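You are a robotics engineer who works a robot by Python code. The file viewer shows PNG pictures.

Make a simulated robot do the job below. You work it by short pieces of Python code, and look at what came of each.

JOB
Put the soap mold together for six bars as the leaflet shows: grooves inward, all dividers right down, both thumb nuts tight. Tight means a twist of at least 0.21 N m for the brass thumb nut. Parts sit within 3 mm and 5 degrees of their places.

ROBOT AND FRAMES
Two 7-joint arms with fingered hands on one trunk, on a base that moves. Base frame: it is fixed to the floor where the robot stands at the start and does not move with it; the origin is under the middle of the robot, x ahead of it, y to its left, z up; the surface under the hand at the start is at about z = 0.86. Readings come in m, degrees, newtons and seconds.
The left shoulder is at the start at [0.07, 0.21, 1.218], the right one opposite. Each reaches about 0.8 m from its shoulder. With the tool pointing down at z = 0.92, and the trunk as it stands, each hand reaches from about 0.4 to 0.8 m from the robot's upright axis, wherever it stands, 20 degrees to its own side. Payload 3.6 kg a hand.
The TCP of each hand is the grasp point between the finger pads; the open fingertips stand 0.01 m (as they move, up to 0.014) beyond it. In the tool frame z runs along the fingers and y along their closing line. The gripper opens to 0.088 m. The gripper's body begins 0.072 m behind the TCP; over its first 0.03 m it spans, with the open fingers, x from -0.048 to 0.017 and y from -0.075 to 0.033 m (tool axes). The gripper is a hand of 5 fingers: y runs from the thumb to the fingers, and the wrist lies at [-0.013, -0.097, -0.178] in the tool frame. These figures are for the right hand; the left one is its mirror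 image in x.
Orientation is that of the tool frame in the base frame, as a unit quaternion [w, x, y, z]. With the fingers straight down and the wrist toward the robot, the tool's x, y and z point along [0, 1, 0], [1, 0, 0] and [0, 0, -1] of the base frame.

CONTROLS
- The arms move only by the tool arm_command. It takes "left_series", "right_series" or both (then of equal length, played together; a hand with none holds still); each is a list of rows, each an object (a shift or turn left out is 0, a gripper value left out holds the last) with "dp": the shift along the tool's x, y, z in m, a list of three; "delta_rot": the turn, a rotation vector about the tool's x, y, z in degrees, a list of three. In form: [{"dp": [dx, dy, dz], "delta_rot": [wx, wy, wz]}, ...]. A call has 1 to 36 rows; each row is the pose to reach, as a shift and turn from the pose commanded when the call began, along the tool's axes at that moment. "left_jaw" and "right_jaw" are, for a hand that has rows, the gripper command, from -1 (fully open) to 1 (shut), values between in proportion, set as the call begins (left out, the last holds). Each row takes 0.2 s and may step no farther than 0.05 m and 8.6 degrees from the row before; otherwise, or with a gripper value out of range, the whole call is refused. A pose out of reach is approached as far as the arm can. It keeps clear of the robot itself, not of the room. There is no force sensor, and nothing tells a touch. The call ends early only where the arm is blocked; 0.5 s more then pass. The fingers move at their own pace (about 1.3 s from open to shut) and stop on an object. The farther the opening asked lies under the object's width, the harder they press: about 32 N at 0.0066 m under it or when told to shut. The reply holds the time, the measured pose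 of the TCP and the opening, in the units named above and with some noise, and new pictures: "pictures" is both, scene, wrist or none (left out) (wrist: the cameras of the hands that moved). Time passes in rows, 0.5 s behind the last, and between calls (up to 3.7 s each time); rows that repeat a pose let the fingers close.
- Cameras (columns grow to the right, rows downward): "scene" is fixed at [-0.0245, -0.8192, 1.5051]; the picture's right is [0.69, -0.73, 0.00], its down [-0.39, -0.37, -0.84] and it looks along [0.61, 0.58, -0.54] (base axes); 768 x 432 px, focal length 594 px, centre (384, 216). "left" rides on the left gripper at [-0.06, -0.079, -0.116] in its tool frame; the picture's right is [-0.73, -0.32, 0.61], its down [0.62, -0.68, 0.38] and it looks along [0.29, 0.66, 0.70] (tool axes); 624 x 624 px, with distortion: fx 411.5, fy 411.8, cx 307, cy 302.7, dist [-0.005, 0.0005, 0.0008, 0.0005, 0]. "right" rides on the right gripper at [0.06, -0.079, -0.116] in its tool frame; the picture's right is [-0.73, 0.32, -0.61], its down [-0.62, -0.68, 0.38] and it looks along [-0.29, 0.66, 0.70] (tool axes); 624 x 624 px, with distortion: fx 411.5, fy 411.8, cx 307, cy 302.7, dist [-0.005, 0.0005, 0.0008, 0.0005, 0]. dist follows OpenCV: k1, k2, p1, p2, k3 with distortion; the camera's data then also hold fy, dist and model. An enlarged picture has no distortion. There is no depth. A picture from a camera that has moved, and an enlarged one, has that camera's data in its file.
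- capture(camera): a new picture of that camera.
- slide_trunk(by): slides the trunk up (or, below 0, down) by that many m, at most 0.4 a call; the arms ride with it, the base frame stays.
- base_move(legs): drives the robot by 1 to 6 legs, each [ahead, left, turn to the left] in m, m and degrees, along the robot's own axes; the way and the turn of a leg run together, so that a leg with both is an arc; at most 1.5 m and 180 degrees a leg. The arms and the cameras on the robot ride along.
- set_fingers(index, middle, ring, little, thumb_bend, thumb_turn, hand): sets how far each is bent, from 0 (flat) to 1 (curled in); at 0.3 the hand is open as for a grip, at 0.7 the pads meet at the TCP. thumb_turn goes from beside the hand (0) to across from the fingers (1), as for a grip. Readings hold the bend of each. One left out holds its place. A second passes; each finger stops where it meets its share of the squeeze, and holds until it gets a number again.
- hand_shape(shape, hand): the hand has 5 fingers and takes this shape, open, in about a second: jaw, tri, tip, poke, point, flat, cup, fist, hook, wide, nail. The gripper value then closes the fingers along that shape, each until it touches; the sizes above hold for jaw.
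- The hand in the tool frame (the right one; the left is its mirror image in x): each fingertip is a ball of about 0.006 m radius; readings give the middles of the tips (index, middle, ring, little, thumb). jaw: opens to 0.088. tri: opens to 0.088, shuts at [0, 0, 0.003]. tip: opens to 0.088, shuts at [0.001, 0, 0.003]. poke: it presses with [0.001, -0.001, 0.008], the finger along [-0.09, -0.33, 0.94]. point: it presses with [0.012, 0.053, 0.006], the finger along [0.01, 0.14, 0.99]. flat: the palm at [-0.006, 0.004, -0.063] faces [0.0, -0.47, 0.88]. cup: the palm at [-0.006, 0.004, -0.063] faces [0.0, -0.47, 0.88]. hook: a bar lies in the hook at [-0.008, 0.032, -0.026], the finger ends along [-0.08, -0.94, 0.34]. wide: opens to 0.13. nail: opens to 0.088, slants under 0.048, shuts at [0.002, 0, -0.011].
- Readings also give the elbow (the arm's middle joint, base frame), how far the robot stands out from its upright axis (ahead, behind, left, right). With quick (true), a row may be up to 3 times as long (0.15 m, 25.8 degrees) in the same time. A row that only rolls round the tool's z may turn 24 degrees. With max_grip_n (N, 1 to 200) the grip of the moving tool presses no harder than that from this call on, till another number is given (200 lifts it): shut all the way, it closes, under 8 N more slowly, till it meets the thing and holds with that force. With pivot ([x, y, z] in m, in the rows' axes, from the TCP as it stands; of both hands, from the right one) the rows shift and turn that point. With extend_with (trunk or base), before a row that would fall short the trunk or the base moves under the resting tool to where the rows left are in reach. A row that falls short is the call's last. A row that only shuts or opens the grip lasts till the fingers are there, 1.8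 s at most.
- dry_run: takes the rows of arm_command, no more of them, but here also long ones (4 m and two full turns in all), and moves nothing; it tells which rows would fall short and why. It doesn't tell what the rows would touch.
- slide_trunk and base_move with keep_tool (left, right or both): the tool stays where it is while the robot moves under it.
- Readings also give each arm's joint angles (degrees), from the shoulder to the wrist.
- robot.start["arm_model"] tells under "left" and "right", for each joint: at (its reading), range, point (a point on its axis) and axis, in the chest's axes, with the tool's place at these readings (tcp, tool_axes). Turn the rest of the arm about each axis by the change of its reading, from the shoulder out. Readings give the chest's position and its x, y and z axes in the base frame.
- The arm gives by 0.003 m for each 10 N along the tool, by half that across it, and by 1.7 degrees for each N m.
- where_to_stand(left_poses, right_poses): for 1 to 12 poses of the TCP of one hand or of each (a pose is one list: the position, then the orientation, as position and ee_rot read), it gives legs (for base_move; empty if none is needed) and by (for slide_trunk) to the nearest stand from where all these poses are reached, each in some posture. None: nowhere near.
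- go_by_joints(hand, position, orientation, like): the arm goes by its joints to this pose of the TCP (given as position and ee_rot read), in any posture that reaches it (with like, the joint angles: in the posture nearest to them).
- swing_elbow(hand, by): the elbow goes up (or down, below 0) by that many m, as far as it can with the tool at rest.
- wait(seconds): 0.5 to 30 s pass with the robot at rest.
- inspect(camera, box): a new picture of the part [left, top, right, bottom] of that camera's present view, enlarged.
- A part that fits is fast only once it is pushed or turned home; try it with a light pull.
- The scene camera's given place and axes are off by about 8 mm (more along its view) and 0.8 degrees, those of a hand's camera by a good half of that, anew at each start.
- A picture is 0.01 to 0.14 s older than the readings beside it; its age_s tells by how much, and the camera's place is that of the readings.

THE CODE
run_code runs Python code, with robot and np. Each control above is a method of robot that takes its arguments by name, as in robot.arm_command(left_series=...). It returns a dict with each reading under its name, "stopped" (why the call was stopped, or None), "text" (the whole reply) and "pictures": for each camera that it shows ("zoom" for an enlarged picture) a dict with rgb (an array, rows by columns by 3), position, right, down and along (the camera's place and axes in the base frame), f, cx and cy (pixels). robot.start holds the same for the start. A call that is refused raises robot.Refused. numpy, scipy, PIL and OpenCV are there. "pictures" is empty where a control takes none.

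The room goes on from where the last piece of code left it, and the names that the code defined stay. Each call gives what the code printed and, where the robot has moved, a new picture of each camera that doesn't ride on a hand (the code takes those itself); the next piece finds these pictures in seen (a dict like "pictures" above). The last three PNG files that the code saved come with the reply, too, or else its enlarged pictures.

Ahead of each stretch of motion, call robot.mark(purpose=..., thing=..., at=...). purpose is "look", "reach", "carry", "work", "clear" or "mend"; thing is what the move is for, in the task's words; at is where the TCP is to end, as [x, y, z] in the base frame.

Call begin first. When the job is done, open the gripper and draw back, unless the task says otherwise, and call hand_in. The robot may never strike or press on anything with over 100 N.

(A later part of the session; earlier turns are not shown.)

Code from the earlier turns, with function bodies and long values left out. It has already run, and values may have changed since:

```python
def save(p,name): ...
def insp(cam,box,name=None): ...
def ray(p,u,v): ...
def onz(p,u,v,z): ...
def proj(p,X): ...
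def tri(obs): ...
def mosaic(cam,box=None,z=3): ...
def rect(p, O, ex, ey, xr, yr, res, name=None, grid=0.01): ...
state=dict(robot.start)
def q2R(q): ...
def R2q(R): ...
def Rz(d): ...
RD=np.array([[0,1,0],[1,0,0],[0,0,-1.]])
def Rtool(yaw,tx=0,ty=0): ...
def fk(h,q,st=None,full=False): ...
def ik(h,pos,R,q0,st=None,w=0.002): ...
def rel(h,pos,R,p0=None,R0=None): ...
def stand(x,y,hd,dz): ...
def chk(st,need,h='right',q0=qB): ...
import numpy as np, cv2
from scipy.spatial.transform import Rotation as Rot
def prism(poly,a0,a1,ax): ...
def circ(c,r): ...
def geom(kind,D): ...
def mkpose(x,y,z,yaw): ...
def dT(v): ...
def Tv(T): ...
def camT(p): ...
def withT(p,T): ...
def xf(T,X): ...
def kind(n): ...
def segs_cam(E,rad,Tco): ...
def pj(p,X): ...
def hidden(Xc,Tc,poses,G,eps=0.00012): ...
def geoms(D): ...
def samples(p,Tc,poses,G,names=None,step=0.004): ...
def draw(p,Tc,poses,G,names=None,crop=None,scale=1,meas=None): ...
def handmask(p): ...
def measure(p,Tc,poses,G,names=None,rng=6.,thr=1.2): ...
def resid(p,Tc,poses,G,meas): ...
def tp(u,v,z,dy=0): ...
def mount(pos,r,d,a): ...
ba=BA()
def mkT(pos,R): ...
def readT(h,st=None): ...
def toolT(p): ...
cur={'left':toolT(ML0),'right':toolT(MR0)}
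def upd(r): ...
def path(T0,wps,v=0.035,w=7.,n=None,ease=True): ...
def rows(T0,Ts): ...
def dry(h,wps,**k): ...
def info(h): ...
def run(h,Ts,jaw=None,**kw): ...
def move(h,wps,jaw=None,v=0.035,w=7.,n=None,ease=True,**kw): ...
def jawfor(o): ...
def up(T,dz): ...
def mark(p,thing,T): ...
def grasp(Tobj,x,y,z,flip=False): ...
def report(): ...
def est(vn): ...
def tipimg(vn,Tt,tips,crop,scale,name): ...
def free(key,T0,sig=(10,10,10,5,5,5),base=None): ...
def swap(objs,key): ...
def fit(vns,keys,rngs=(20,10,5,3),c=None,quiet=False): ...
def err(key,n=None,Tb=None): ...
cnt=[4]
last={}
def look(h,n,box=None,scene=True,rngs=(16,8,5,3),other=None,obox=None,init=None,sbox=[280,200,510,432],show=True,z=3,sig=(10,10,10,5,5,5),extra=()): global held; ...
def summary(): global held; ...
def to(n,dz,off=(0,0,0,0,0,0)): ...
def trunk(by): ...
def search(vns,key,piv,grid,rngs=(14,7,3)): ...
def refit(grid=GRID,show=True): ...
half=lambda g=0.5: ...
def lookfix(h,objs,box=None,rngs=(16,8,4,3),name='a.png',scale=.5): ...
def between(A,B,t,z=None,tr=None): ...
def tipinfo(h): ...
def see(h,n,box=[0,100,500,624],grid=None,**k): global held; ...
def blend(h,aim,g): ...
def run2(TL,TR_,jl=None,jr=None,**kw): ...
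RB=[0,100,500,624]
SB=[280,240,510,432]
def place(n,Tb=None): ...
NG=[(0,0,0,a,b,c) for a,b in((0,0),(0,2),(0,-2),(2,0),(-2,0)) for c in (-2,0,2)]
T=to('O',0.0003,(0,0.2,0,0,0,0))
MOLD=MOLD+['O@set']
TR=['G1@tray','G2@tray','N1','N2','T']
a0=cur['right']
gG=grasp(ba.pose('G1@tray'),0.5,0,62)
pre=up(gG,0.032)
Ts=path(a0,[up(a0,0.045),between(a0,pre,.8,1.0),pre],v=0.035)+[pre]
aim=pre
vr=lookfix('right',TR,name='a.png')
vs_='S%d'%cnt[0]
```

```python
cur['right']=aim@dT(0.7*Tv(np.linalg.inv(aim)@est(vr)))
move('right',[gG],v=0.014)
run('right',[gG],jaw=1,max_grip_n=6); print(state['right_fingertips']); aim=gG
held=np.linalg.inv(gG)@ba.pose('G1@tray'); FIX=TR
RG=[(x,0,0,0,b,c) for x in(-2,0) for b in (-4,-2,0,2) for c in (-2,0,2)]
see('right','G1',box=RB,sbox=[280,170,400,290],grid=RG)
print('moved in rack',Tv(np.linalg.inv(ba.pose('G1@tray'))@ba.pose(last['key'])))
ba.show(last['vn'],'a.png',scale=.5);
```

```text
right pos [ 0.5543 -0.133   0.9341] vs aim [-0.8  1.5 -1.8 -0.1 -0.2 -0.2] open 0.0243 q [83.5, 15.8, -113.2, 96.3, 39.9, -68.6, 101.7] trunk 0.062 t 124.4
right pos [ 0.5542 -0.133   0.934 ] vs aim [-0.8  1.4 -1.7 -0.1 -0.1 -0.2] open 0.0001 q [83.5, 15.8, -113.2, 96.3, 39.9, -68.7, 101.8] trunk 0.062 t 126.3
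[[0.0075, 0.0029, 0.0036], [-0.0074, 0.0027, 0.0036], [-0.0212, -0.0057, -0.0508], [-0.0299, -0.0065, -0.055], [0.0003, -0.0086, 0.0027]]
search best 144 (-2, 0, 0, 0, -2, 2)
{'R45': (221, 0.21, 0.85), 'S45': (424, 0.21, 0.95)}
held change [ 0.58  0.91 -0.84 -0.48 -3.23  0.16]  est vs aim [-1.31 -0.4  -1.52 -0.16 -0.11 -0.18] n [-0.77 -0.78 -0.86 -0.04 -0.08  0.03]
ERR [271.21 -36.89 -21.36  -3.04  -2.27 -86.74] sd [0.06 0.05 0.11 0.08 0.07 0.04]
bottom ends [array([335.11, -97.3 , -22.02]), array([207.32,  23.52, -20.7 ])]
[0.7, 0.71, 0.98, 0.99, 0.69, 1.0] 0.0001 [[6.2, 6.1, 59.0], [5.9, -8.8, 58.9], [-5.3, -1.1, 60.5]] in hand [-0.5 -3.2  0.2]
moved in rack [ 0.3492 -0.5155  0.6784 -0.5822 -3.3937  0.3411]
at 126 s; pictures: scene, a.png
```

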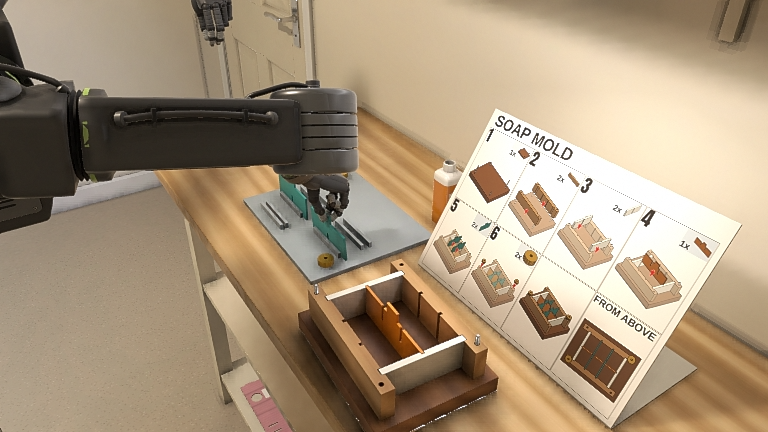

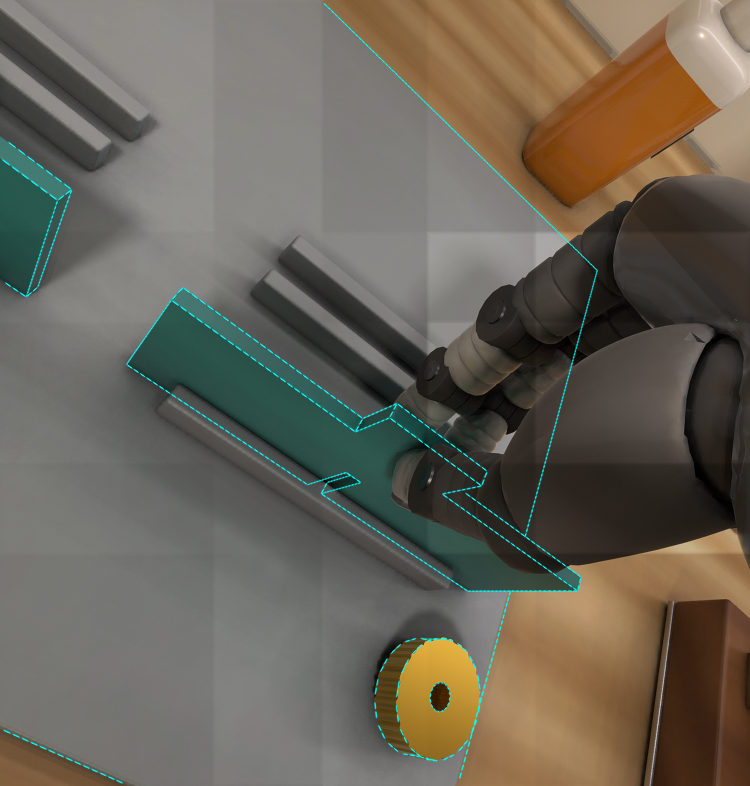

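```python
def predict(held,zc,roll=3.):
    c=xf(held,np.array([0,0,zc])); R=RD@Rot.from_euler('y',roll,degrees=True).as_matrix()
    return mkT(c-R@np.array([0,0,zc]),R)
held=predict(held,0.0595)
blend('right',aim,0.5); a0=cur['right']
goal=to('G1',0); hov=to('G1',0.066)
Ts=path(a0,[up(a0,0.06),between(a0,hov,.2,1.036,.15),between(a0,hov,.88,1.038,.92),hov],v=0.033,w=6.5)+[hov]
r=robot.dry_run(right_series=rows(a0,Ts)); print(len(Ts),r['text'].split('\n')[0])
if 'every row' in r['text']:
    mark('carry','cross divider',goal)
    run('right',Ts); aim=hov; FIX=MOLD
    LO=[170,20,340,190]
    see('right','G1',box=[0,0,624,624],sbox=SB)
    for v,f in zip(last['vns'],('a.png','b.png')): ba.show(v,f,scale=min(1,1000/max(ba.views[v]['p']['rgb'].shape)))
    insp('left',[200,30,360,190],'c.png')
```

```text
19 every row is in reach
right pos [ 0.444  -0.3808  1.0211] vs aim [-4.3 -1.3  0.3  0.   0.2  0.2] open 0.0001 q [91.5, 67.3, -107.6, 96.7, 128.6, -55.8, -73.2] trunk 0.064 t 130.8
search best 169 (0, 0, 0, -3, 0, 6)
{'R46': (545, 0.47, 0.82), 'S46': (996, 0.13, 0.96)}
held change [ 0.57 -1.22 -0.27 -1.46 -0.48  4.64]  est vs aim [-2.54 -0.97 -0.07 -0.12  0.42  0.13] n [-1.47  0.33 -0.46 -0.04  0.14  0.05]
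ERR [-0.26 -3.29 65.74 -1.04 -0.62  4.53] sd [0.08 0.08 0.1  0.07 0.07 0.05]
bottom ends [array([-5.31, -3.5 , 64.56]), array([ 4.79, -3.07, 66.93])]
[0.69, 0.71, 1.0, 1.0, 0.69, 1.0] 0.0001 [[6.8, 5.2, 60.0], [7.0, -9.1, 60.3], [-5.4, -1.0, 60.3]] in hand [-1.3  2.5  4.7]
at 131 s; pictures: scene, a.png, b.png, c.png
```

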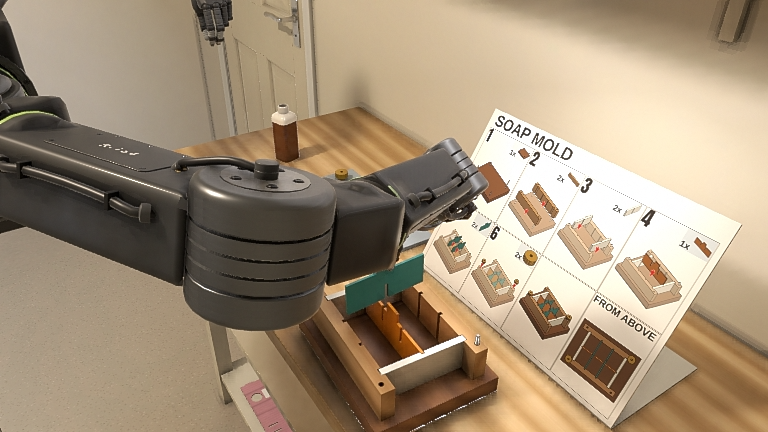

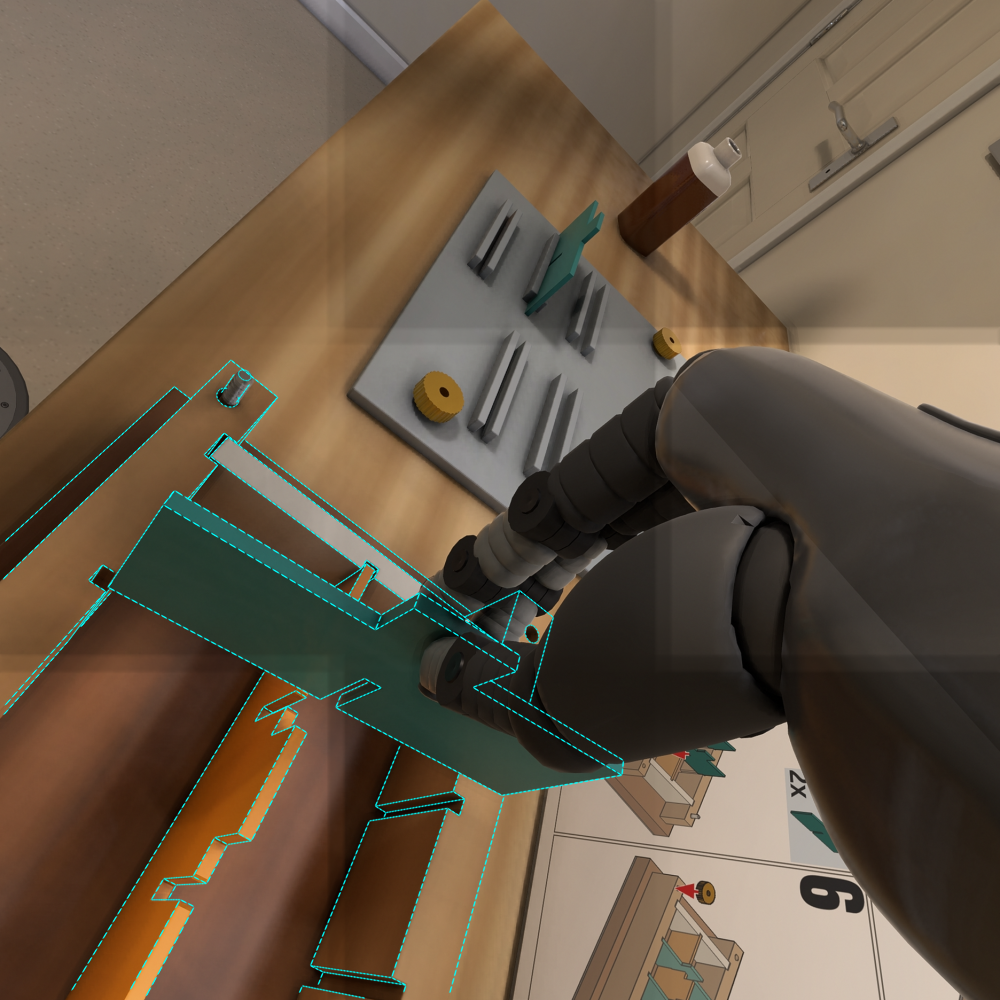

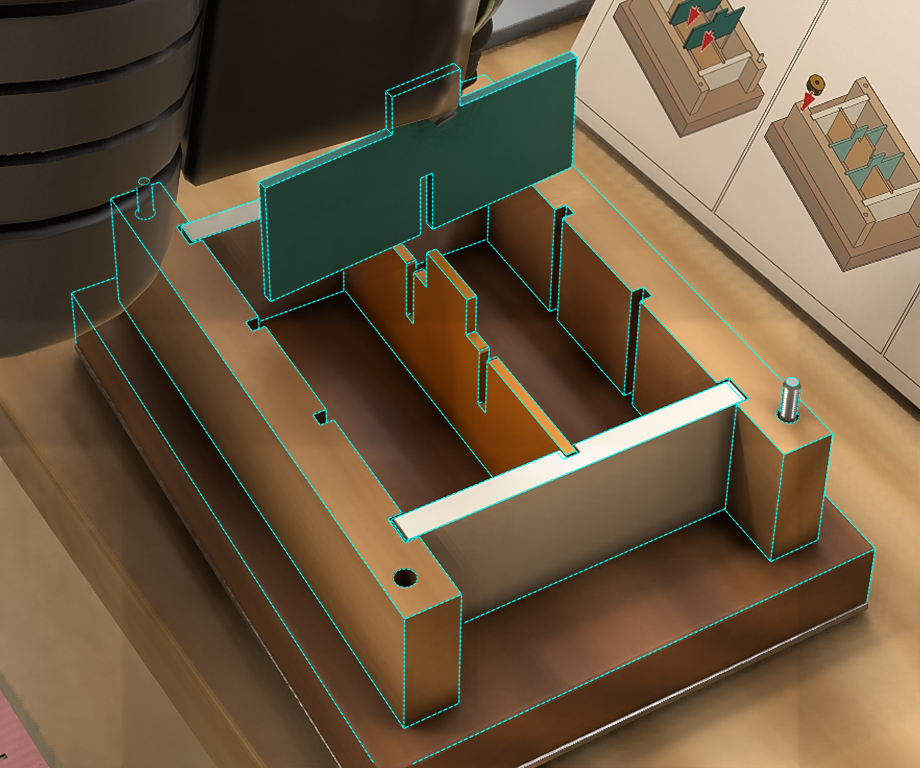

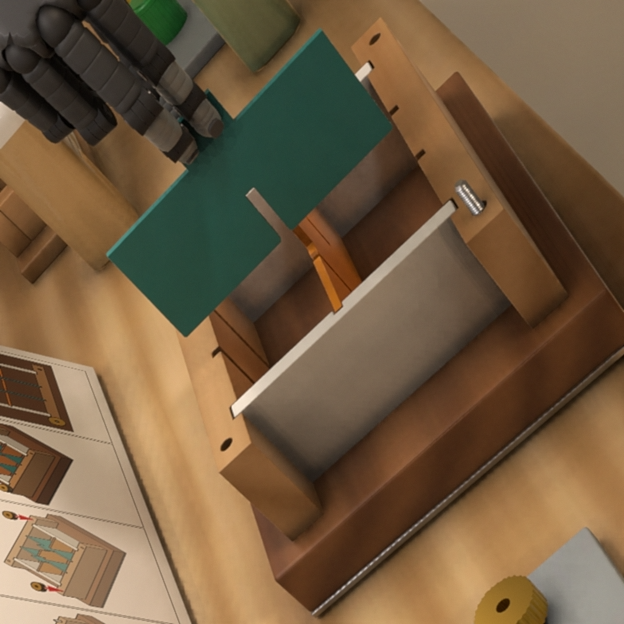

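```python
blend('right',aim,0.6)
T=to('G1',0.0535); run('right',path(cur['right'],[T],n=4)+[T]); aim=T
see('right','G1',box=RB,sbox=SB,grid=[(0,0,0,a,b,c) for a,b in((0,0),(0,2),(0,-2),(2,0),(-2,0)) for c in (-4,-2,0,2)])
ba.show(last['vns'][1],'b.png',scale=.7);
```

```text
right pos [ 0.4415 -0.3789  1.0094] vs aim [-0.7 -0.  -0.2  0.  -0.2 -0. ] open 0.0001 q [92.3, 67.6, -110.8, 98.0, 127.7, -51.4, -69.4] trunk 0.064 t 132.3
search best 159 (0, 0, 0, -2, 0, 0)
{'R47': (529, 0.44, 0.76), 'S47': (1015, 0.13, 0.96)}
held change [ 1.47  1.16 -0.55  1.22 -1.34  0.43]  est vs aim [ 0.11 -0.55 -0.74 -0.11 -0.05 -0.  ] n [ 0.11 -0.44  0.9   0.14  0.1  -0.03]
ERR [ 1.    1.23 53.67  1.16 -1.44  0.42] sd [0.14 0.12 0.13 0.09 0.12 0.06]
bottom ends [array([ 0.51,  1.21, 54.96]), array([ 1.49,  1.24, 52.38])]
[0.7, 0.71, 1.0, 1.0, 0.7, 1.0] 0.0001 [[5.5, 6.2, 61.5], [6.9, -9.0, 60.9], [-5.5, -0.8, 61.0]] in hand [-0.   1.2  5.1]
at 132 s; pictures: scene, b.png
```

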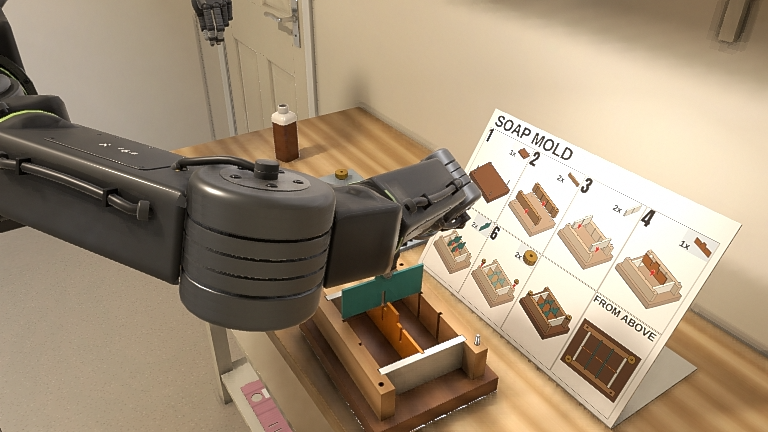

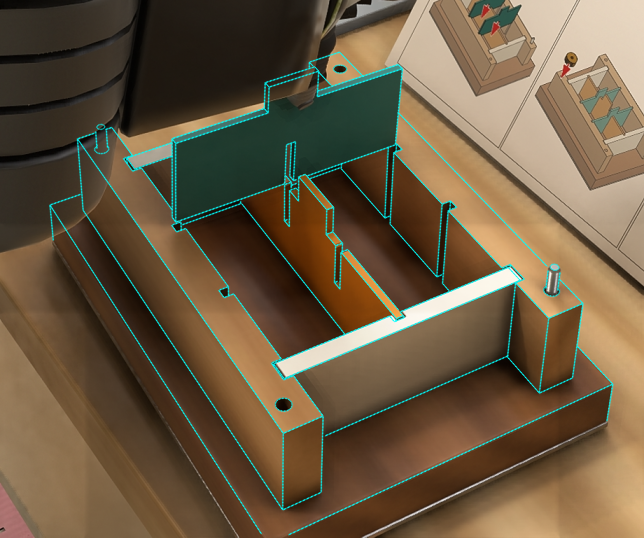

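```python
blend('right',aim,0.7)
T=to('G1',0.052); run('right',[T,T,up(T,-0.002),up(T,-0.004),up(T,-0.006)]); aim=cur['right'].copy()
see('right','G1',box=RB,sbox=SB,grid=NG)
ba.show(last['vns'][0],'a.png',scale=.6);
```

```text
right pos [ 0.4409 -0.3781  1.0025] vs aim [-0.1  0.5 -0.2 -0.4 -0.   0.1] open 0.0001 q [92.0, 67.7, -111.3, 99.2, 125.2, -49.4, -67.8] trunk 0.064 t 133.6
search best 171 (0, 0, 0, -2, 0, -2)
{'R48': (505, 0.48, 0.8), 'S48': (1005, 0.14, 0.96)}
held change [-0.27  0.51  0.53  0.15  0.01  0.11]  est vs aim [ 0.39  0.46 -0.5  -0.32  0.14  0.12] n [-0.13  0.32  0.61  0.07  0.13 -0.07]
ERR [ 0.59  0.98 47.02  0.25 -0.31 -0.01] sd [0.1  0.05 0.08 0.07 0.12 0.05]
bottom ends [array([ 0.6 ,  0.98, 47.31]), array([ 0.57,  0.98, 46.74])]
[0.7, 0.71, 1.0, 1.0, 0.7, 1.0] 0.0001 [[5.8, 5.8, 61.0], [7.2, -9.4, 60.4], [-5.3, -1.1, 60.5]] in hand [0.1 1.3 5.2]
at 134 s; pictures: scene, a.png
```

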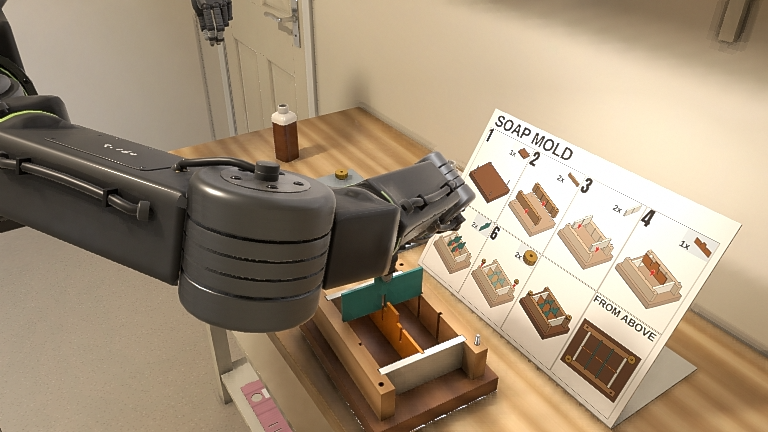

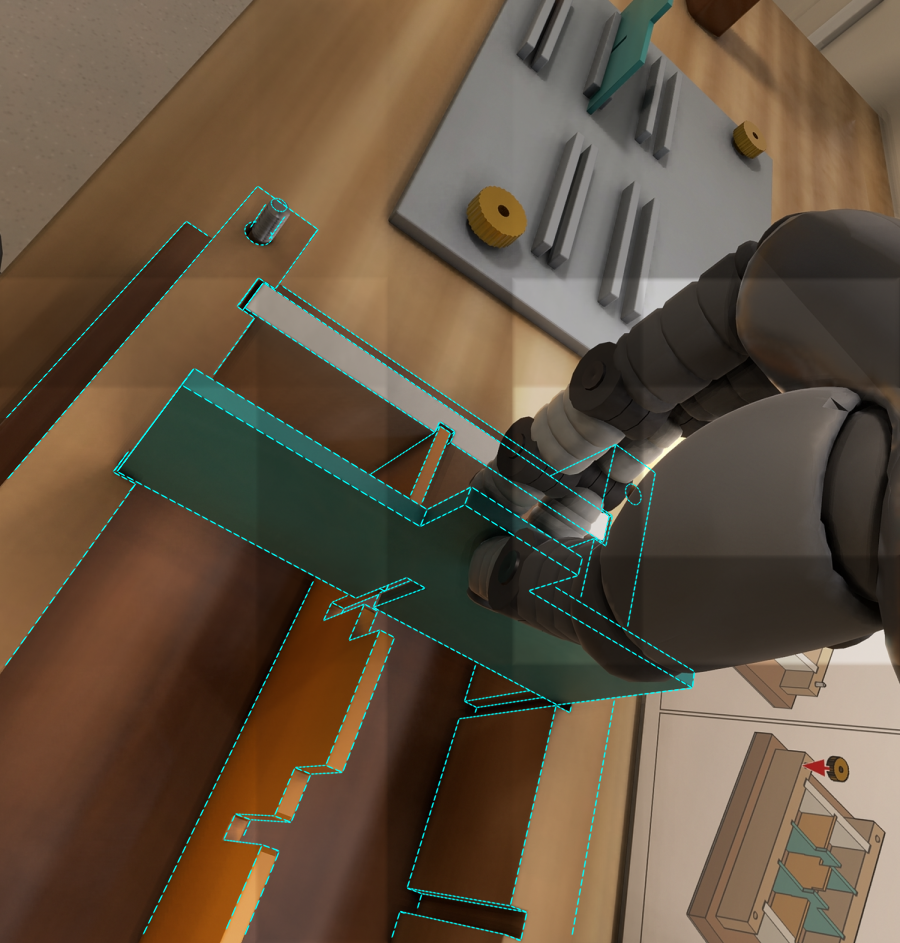

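```python
blend('right',aim,0.8)
mark('work','cross divider',to('G1',0.014))
T=to('G1',0.028); run('right',path(cur['right'],[T],n=4)); aim=T
see('right','G1',box=RB,sbox=SB,grid=NG)
print('vs orange',xf(np.linalg.inv(ba.pose('O@set'))@ba.pose(last['key']),np.array([0,0,0.0]))*1e3,xf(np.linalg.inv(ba.pose('O@set'))@ba.pose(last['key']),np.array([0,0,0.0257]))*1e3)
ba.show(last['vns'][1],'b.png',scale=.7);
```

```text
right pos [ 0.443  -0.378   0.9835] vs aim [-1.6  1.1  0.2  0.1 -0.1 -0.1] open 0.0001 q [89.1, 66.5, -111.2, 97.7, 125.0, -47.2, -69.6] trunk 0.064 t 134.9
search best 151 (0, 0, 0, 0, 2, 2)
{'R49': (470, 0.49, 0.81), 'S49': (966, 0.15, 0.95)}
held change [-0.35  0.1   0.02  0.1   0.38  0.01]  est vs aim [-0.42  0.61  0.6  -0.14 -0.03 -0.07] n [ 1.07 -0.8  -0.54 -0.14  0.08 -0.12]
ERR [ 0.38 -0.43 27.43  0.06  0.24  0.08] sd [0.06 0.06 0.09 0.08 0.07 0.05]
bottom ends [array([ 0.3 , -0.43, 27.49]), array([ 0.47, -0.43, 27.36])]
[0.7, 0.71, 1.0, 1.0, 0.7, 1.0] 0.0001 [[5.7, 5.8, 61.0], [7.1, -9.4, 60.4], [-5.3, -1.1, 60.4]] in hand [0.2 1.6 5.2]
vs orange [ 0.3561 25.8811 27.9192] [ 0.4245 26.0291 53.6186]
at 135 s; pictures: scene, b.png
```

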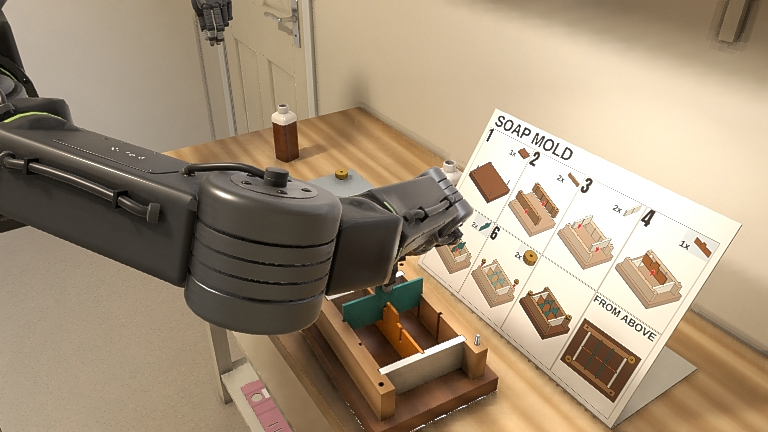

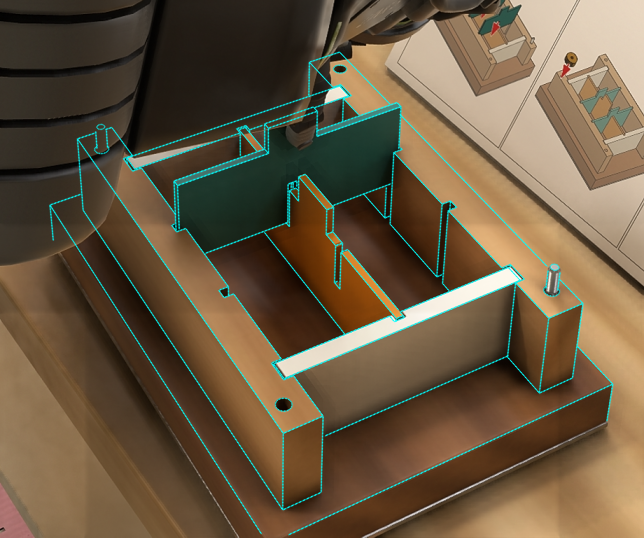

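```python
blend('right',aim,0.6)
T=to('G1',0.0135); run('right',path(cur['right'],[T],n=4)); aim=T
see('right','G1',box=RB,sbox=SB,grid=[(0,0,z,0,0,0) for z in (0,2,5,9)])
ba.show(last['vns'][0],'a.png',scale=.6); ba.show(last['vns'][1],'b.png',scale=.7);
```

```text
right pos [ 0.4417 -0.379   0.9686] vs aim [-0.8 -0.3  0.6  0.5 -0.  -0.1] open 0.0001 q [87.1, 66.0, -111.1, 97.0, 125.1, -45.8, -71.0] trunk 0.064 t 136.1
search best 126 [ 0.1971  0.0323 -0.2313 -1.1398  0.4364 -0.2323]
{'R50': (447, 0.4, 0.8), 'S50': (912, 0.16, 0.94)}
held change [-0.26 -1.24 -0.3  -1.12  0.45 -0.22]  est vs aim [ 0.97  0.39 -0.28  0.21  0.02 -0.14] n [ 0.24 -1.31 -0.55 -0.04  0.14 -0.03]
ERR [-0.02 -0.28 13.5  -1.09  0.66 -0.08] sd [0.06 0.08 0.1  0.09 0.07 0.06]
bottom ends [array([ 0.06, -0.29, 12.29]), array([-0.11, -0.27, 14.71])]
[0.69, 0.7, 1.0, 1.0, 0.69, 1.0] 0.0001 [[6.7, 5.9, 60.1], [6.9, -9.3, 60.6], [-5.5, -1.1, 60.7]] in hand [-1.  2.  5.]
at 136 s; pictures: scene, a.png, b.png
```

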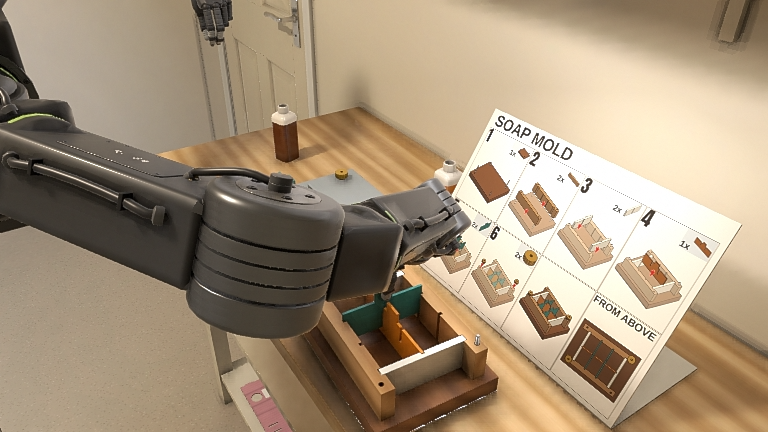

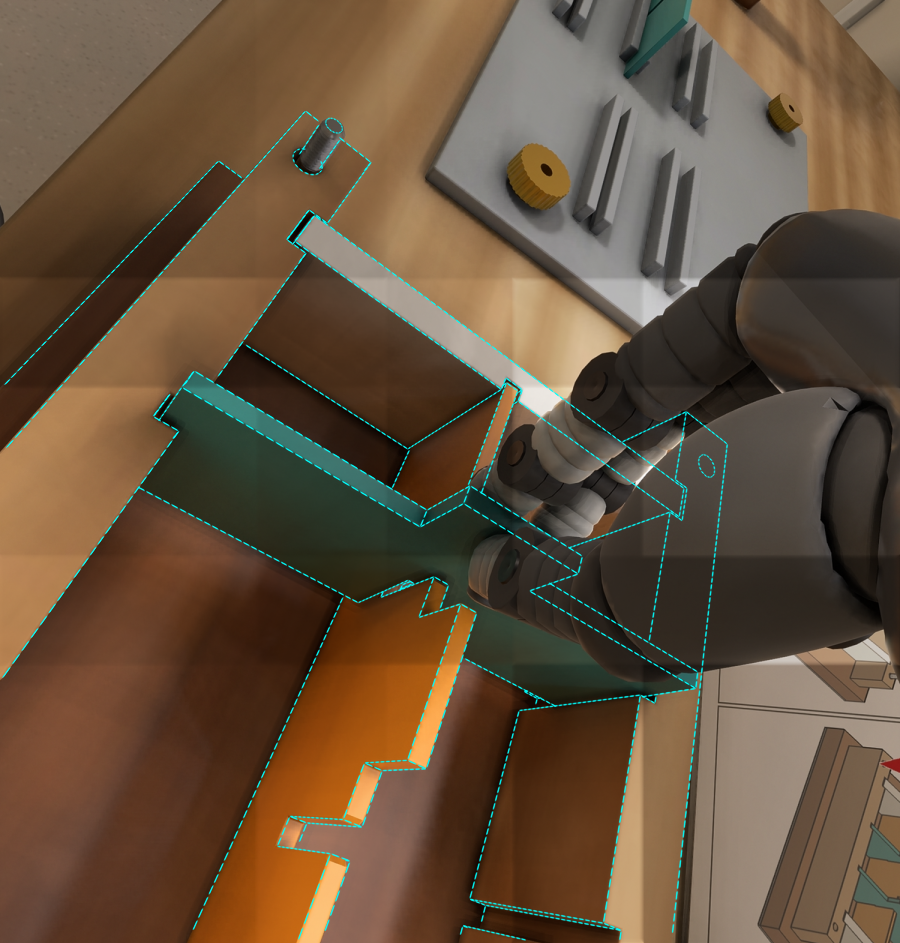

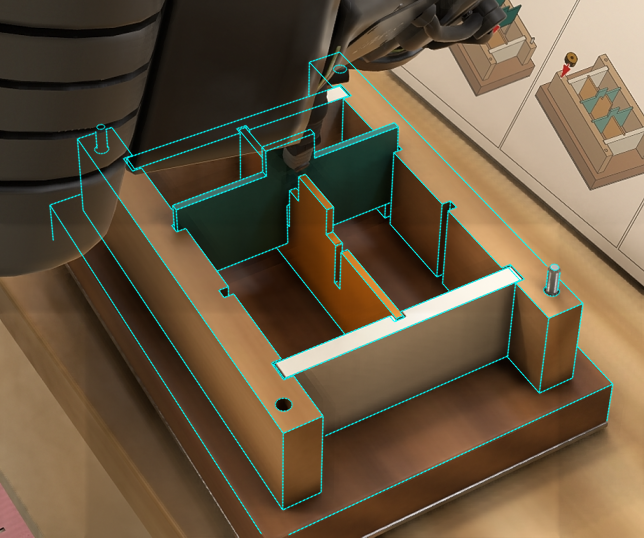

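```python
blend('right',aim,0.5); a0=cur['right']
run('right',[a0],jaw=jawfor(0.014))
Tg=ba.pose(last['key']); hsave=held.copy(); held=np.linalg.inv(a0)@place('G1')
see('right','G1',box=RB,sbox=SB,grid=[(0,0,z,0,0,0) for z in (0,2,5,9,13)])
ba.show(last['vns'][0],'a.png',scale=.6); ba.show(last['vns'][1],'b.png');
```

```text
right pos [ 0.4415 -0.379   0.9686] vs aim [-1.1 -0.5  0.8  0.3 -0.  -0. ] open 0.0145 q [87.0, 66.1, -111.1, 97.0, 125.1, -45.8, -70.9] trunk 0.064 t 137.7
search best 112 (0, 0, 2, 0, 0, 0)
{'R51': (461, 0.35, 0.83), 'S51': (913, 0.15, 0.95)}
held change [ 0.01 -0.   -0.13  0.11 -0.36  0.02]  est vs aim [ 0.74  0.18  0.02  0.15 -0.02 -0.02] n [ 0.33 -1.21 -0.41 -0.01  0.1  -0.01]
ERR [ 0.06  0.71 -0.13  0.1  -0.22  0.04] sd [0.07 0.11 0.14 0.11 0.07 0.07]
bottom ends [array([ 0.02,  0.71, -0.02]), array([ 0.1 ,  0.71, -0.25])]
[0.64, 0.64, 0.96, 0.98, 0.64, 1.0] 0.0145 [[18.2, 4.1, 74.4], [15.1, -9.8, 74.2], [-10.5, 0.1, 73.9]] in hand [0.3 1.2 5.2]
at 138 s; pictures: scene, a.png, b.png
```

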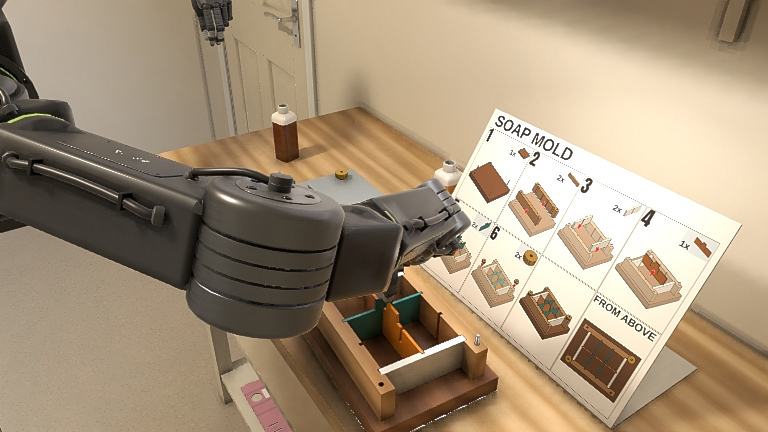

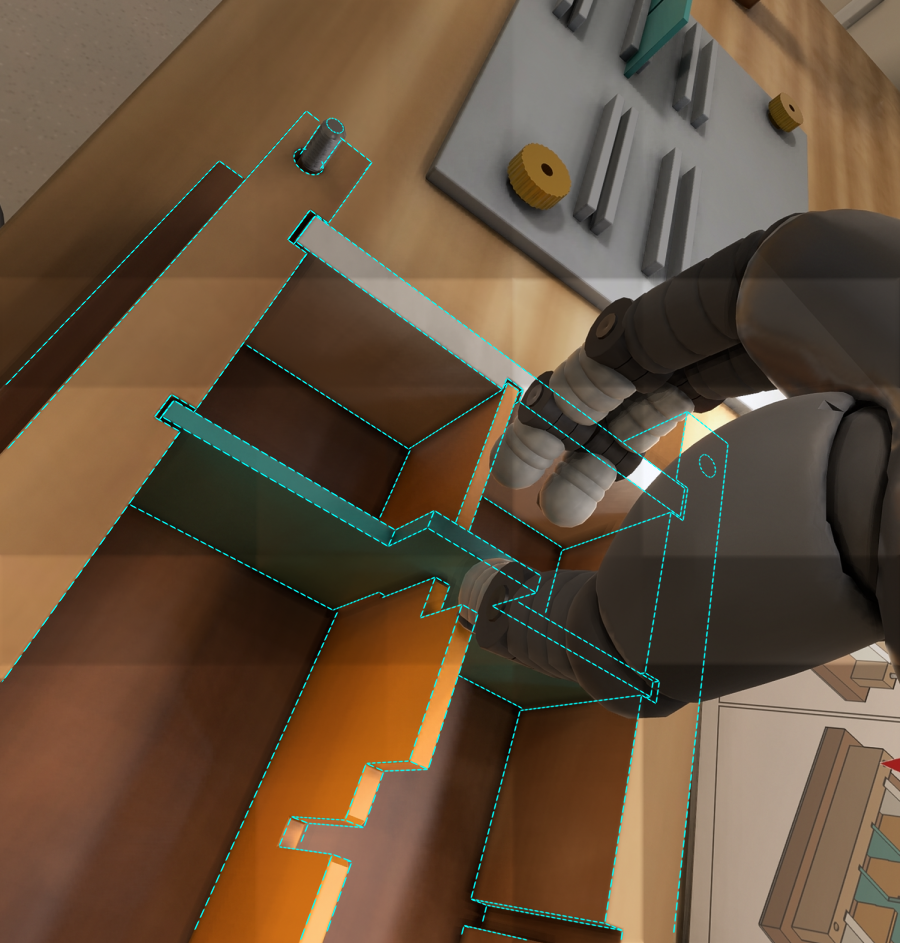

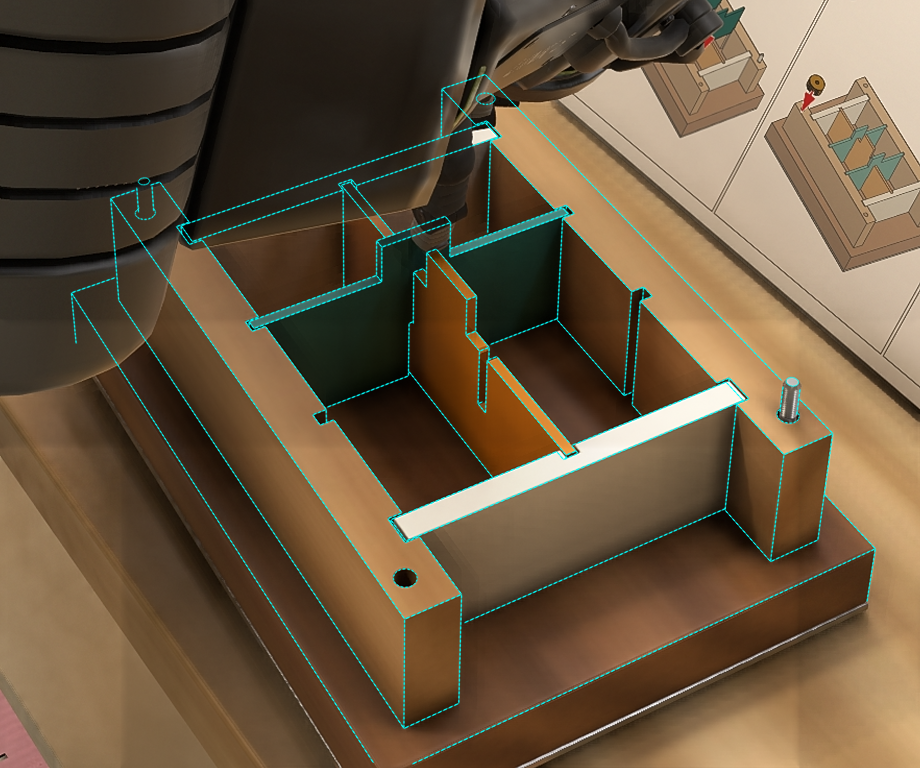

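```python
free('G1@set',ba.pose(last['key']),sig=(1,1,.3,.1,1,.5)); MOLD=MOLD+['G1@set']
TR=['G2@tray','N1','N2','T']
blend('right',a0,0.5); a0=cur['right']
gG=grasp(ba.pose('G2@tray'),1.5,0,61.5); pre=up(gG,0.028)
Ts=path(a0,[between(a0,pre,.05,1.005,.03),between(a0,pre,.8,0.995,.9),pre],v=0.036)+[pre]
r=robot.dry_run(right_series=rows(a0,Ts+[gG])); print(len(Ts),r['text'].split('\n')[0])
if 'every row' in r['text']:
    mark('reach','second cross divider',gG)
    run('right',Ts,jaw=jawfor(0.024)); aim=pre
    vr=lookfix('right',TR,name='a.png')
    cnt[0]+=1; vs_='S%d'%cnt[0]; ba.add(vs_,mosaic('scene',[280,240,510,432],5),MOLD)
    fit([vs_],['f:'+k for k in MOLD[1:]],(5,3)); print([np.round(err(k),2) for k in MOLD[1:]])
    ba.show(vs_,'b.png',scale=.7);
```

```text
19 every row is in reach
right pos [0.5945 0.0201 0.958 ] vs aim [ 1.5  2.3  1.8 -0.1 -0.2  0.2] open 0.0235 q [75.5, -10.4, -99.1, 67.6, 41.0, -76.5, 90.7] trunk 0.062 t 142.7
{'R52': (247, 0.25, 0.89)}
R52 est vs aim [ 0.42 -0.21 -0.62 -0.12 -0.25  0.19] n [ 0.03 -0.64  0.14  0.03 -0.08 -0.05]
{'S53': (1046, 0.14, 0.97)}
[array([-0.13, -0.17,  0.  ,  0.  ,  0.  , -0.06]), array([ 0.25, -0.09,  0.  , -0.  , -0.01,  0.03]), array([-0.02,  0.72, -0.06, -0.01, -0.36, -0.11]), array([-0.15,  0.27, -0.13,  0.05,  0.02, -0.21]), array([ 0.45,  0.1 , -0.52,  0.08, -0.06,  0.48]), array([ 0.16,  0.59, -0.1 ,  0.08, -0.41, -0.03])]
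at 143 s; pictures: scene, a.png, b.png
```

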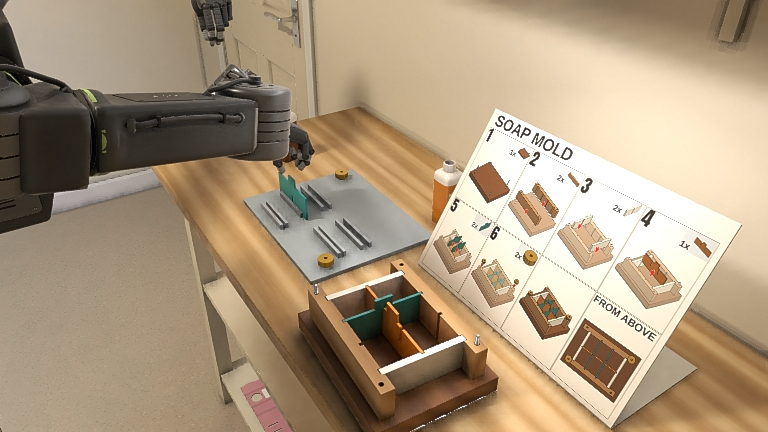

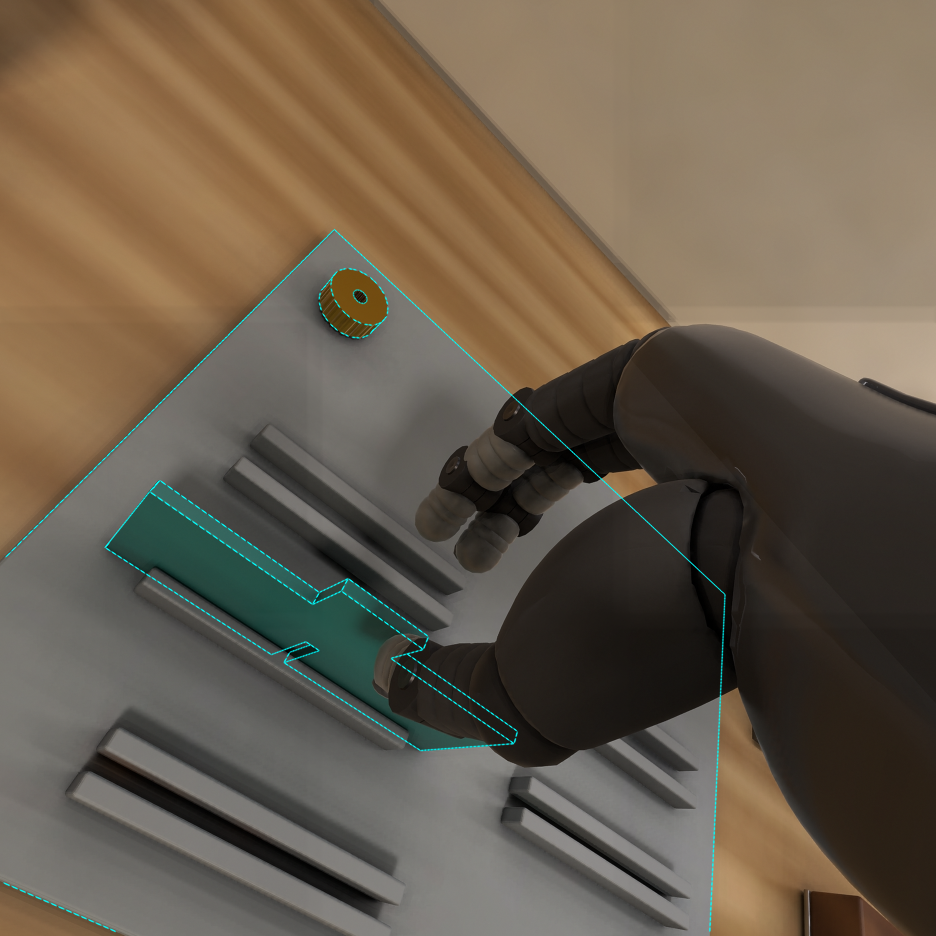

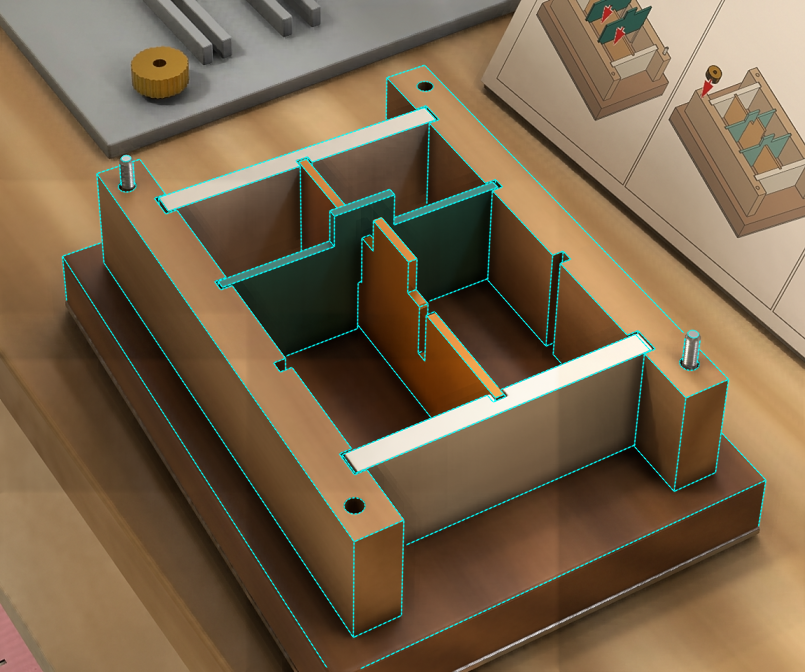

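```python
cur['right']=aim@dT(0.6*Tv(np.linalg.inv(aim)@est(vr)))
move('right',[gG],v=0.014)
run('right',[gG],jaw=1,max_grip_n=6); aim=gG
held=np.linalg.inv(gG)@ba.pose('G2@tray'); FIX=TR
see('right','G2',box=RB,sbox=[250,140,370,260],grid=RG)
print('moved in rack',Tv(np.linalg.inv(ba.pose('G2@tray'))@ba.pose(last['key'])))
ba.show(last['vn'],'a.png',scale=.5);
```

```text
right pos [0.5922 0.0182 0.9305] vs aim [-0.9  0.6  1.3 -0.1 -0.2  0.2] open 0.0235 q [70.2, -10.5, -97.6, 64.9, 35.6, -75.3, 89.4] trunk 0.062 t 143.8
right pos [0.5926 0.0165 0.9309] vs aim [-2.4  1.4  0.9  0.1 -0.3 -0.4] open 0.0 q [70.2, -10.4, -97.6, 64.9, 35.6, -74.9, 88.9] trunk 0.062 t 145.7
search best 123 [ 1.0345  2.0734  1.5726  0.5564  2.0065 -0.024 ]
{'R54': (242, 0.23, 0.86), 'S54': (298, 0.23, 0.93)}
held change [-1.04  2.62  1.46  0.56  2.03 -0.05]  est vs aim [-2.37  0.27  1.2  -0.01 -0.31 -0.3 ] n [-0.13 -0.54  0.72  0.14 -0.17 -0.08]
ERR [478.24 -27.54 -21.78   1.72   1.44 -86.76] sd [0.07 0.06 0.16 0.09 0.07 0.05]
bottom ends [array([542.14, -87.94, -21.51]), array([414.35,  32.86, -22.05])]
[0.69, 0.7, 0.98, 0.99, 0.7, 1.0] 0.0 [[5.7, 6.6, 56.1], [6.6, -9.2, 57.2], [-6.6, -1.9, 57.1]] in hand [ 0.6  2.  -0.1]
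moved in rack [-0.7764 -0.085   0.2524  0.2384  2.0213  0.2409]
at 146 s; pictures: scene, a.png
```

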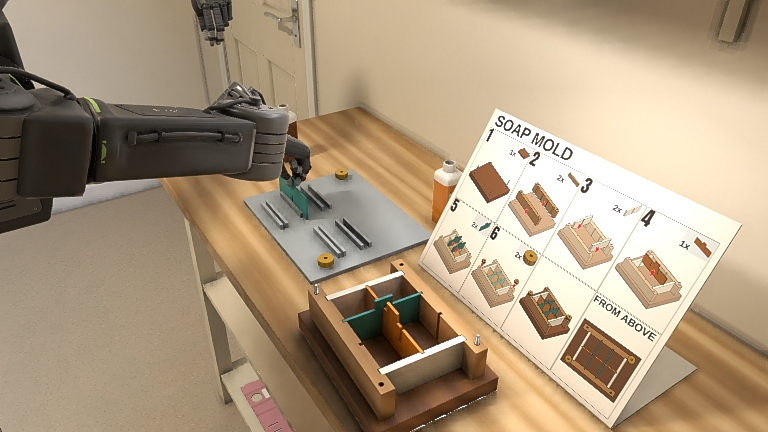

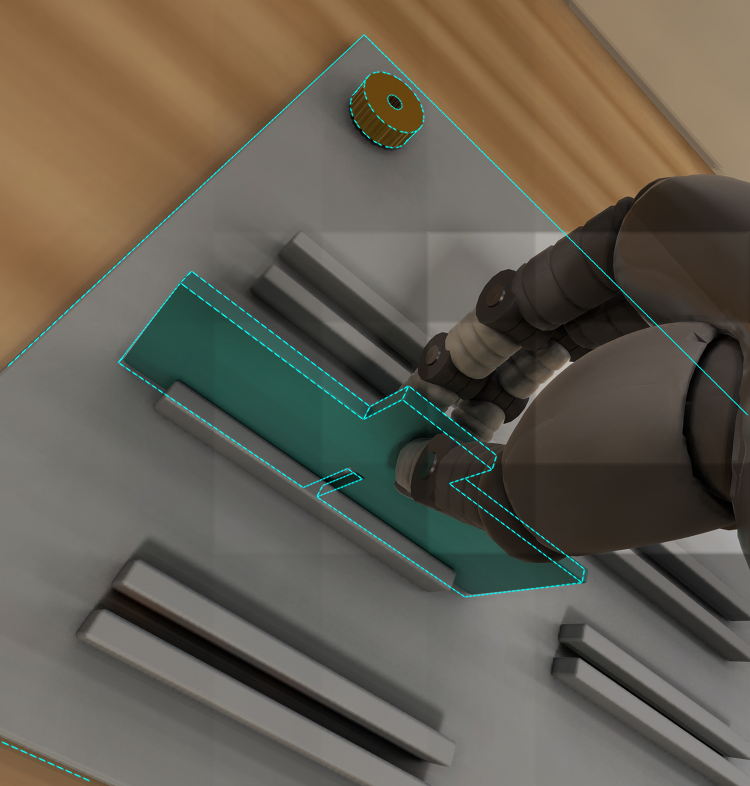

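```python
held=predict(held,0.057,2.5)
blend('right',aim,0.3); a0=cur['right']
goal=to('G2',0); hov=to('G2',0.066)
Ts=path(a0,[up(a0,0.055),between(a0,hov,.2,1.034,.15),between(a0,hov,.93,1.038,.95),hov],v=0.035,w=6.5)+[hov]
r=robot.dry_run(right_series=rows(a0,Ts)); print(len(Ts),r['text'].split('\n')[0])
if 'every row' in r['text']:
    mark('carry','second cross divider',goal)
    run('right',Ts); aim=hov; FIX=MOLD
    see('right','G2',box=[0,60,560,624],sbox=SB)
    for v,f in zip(last['vns'],('a.png','b.png')): ba.show(v,f,scale=min(1,800/max(ba.views[v]['p']['rgb'].shape)))
```

```text
20 every row is in reach
right pos [ 0.4254 -0.4315  1.0181] vs aim [-0.6 -1.6  0.3  0.2 -0.   0.1] open 0.0 q [85.8, 72.3, -100.1, 92.8, 127.8, -62.8, -78.8] trunk 0.06 t 150.9
search best 159 (0, 0, 0, 0, 0, 3)
{'R55': (626, 0.41, 0.82), 'S55': (810, 0.15, 0.96)}
held change [-0.56 -0.4   0.22 -0.14 -0.03  0.36]  est vs aim [ 0.73 -0.67  0.9   0.07  0.24  0.07] n [-0.05 -0.64 -0.18 -0.17  0.21 -0.02]
ERR [-1.27  0.58 65.3   0.11  0.04  0.3 ] sd [0.07 0.05 0.09 0.07 0.08 0.05]
bottom ends [array([-1.6 ,  0.58, 65.42]), array([-0.93,  0.58, 65.18])]
[0.7, 0.7, 1.0, 1.0, 0.7, 1.0] 0.0 [[6.5, 5.6, 55.6], [5.9, -9.2, 57.2], [-6.0, -1.6, 56.8]] in hand [-0.1  2.5  0.4]
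at 151 s; pictures: scene, a.png, b.png
```

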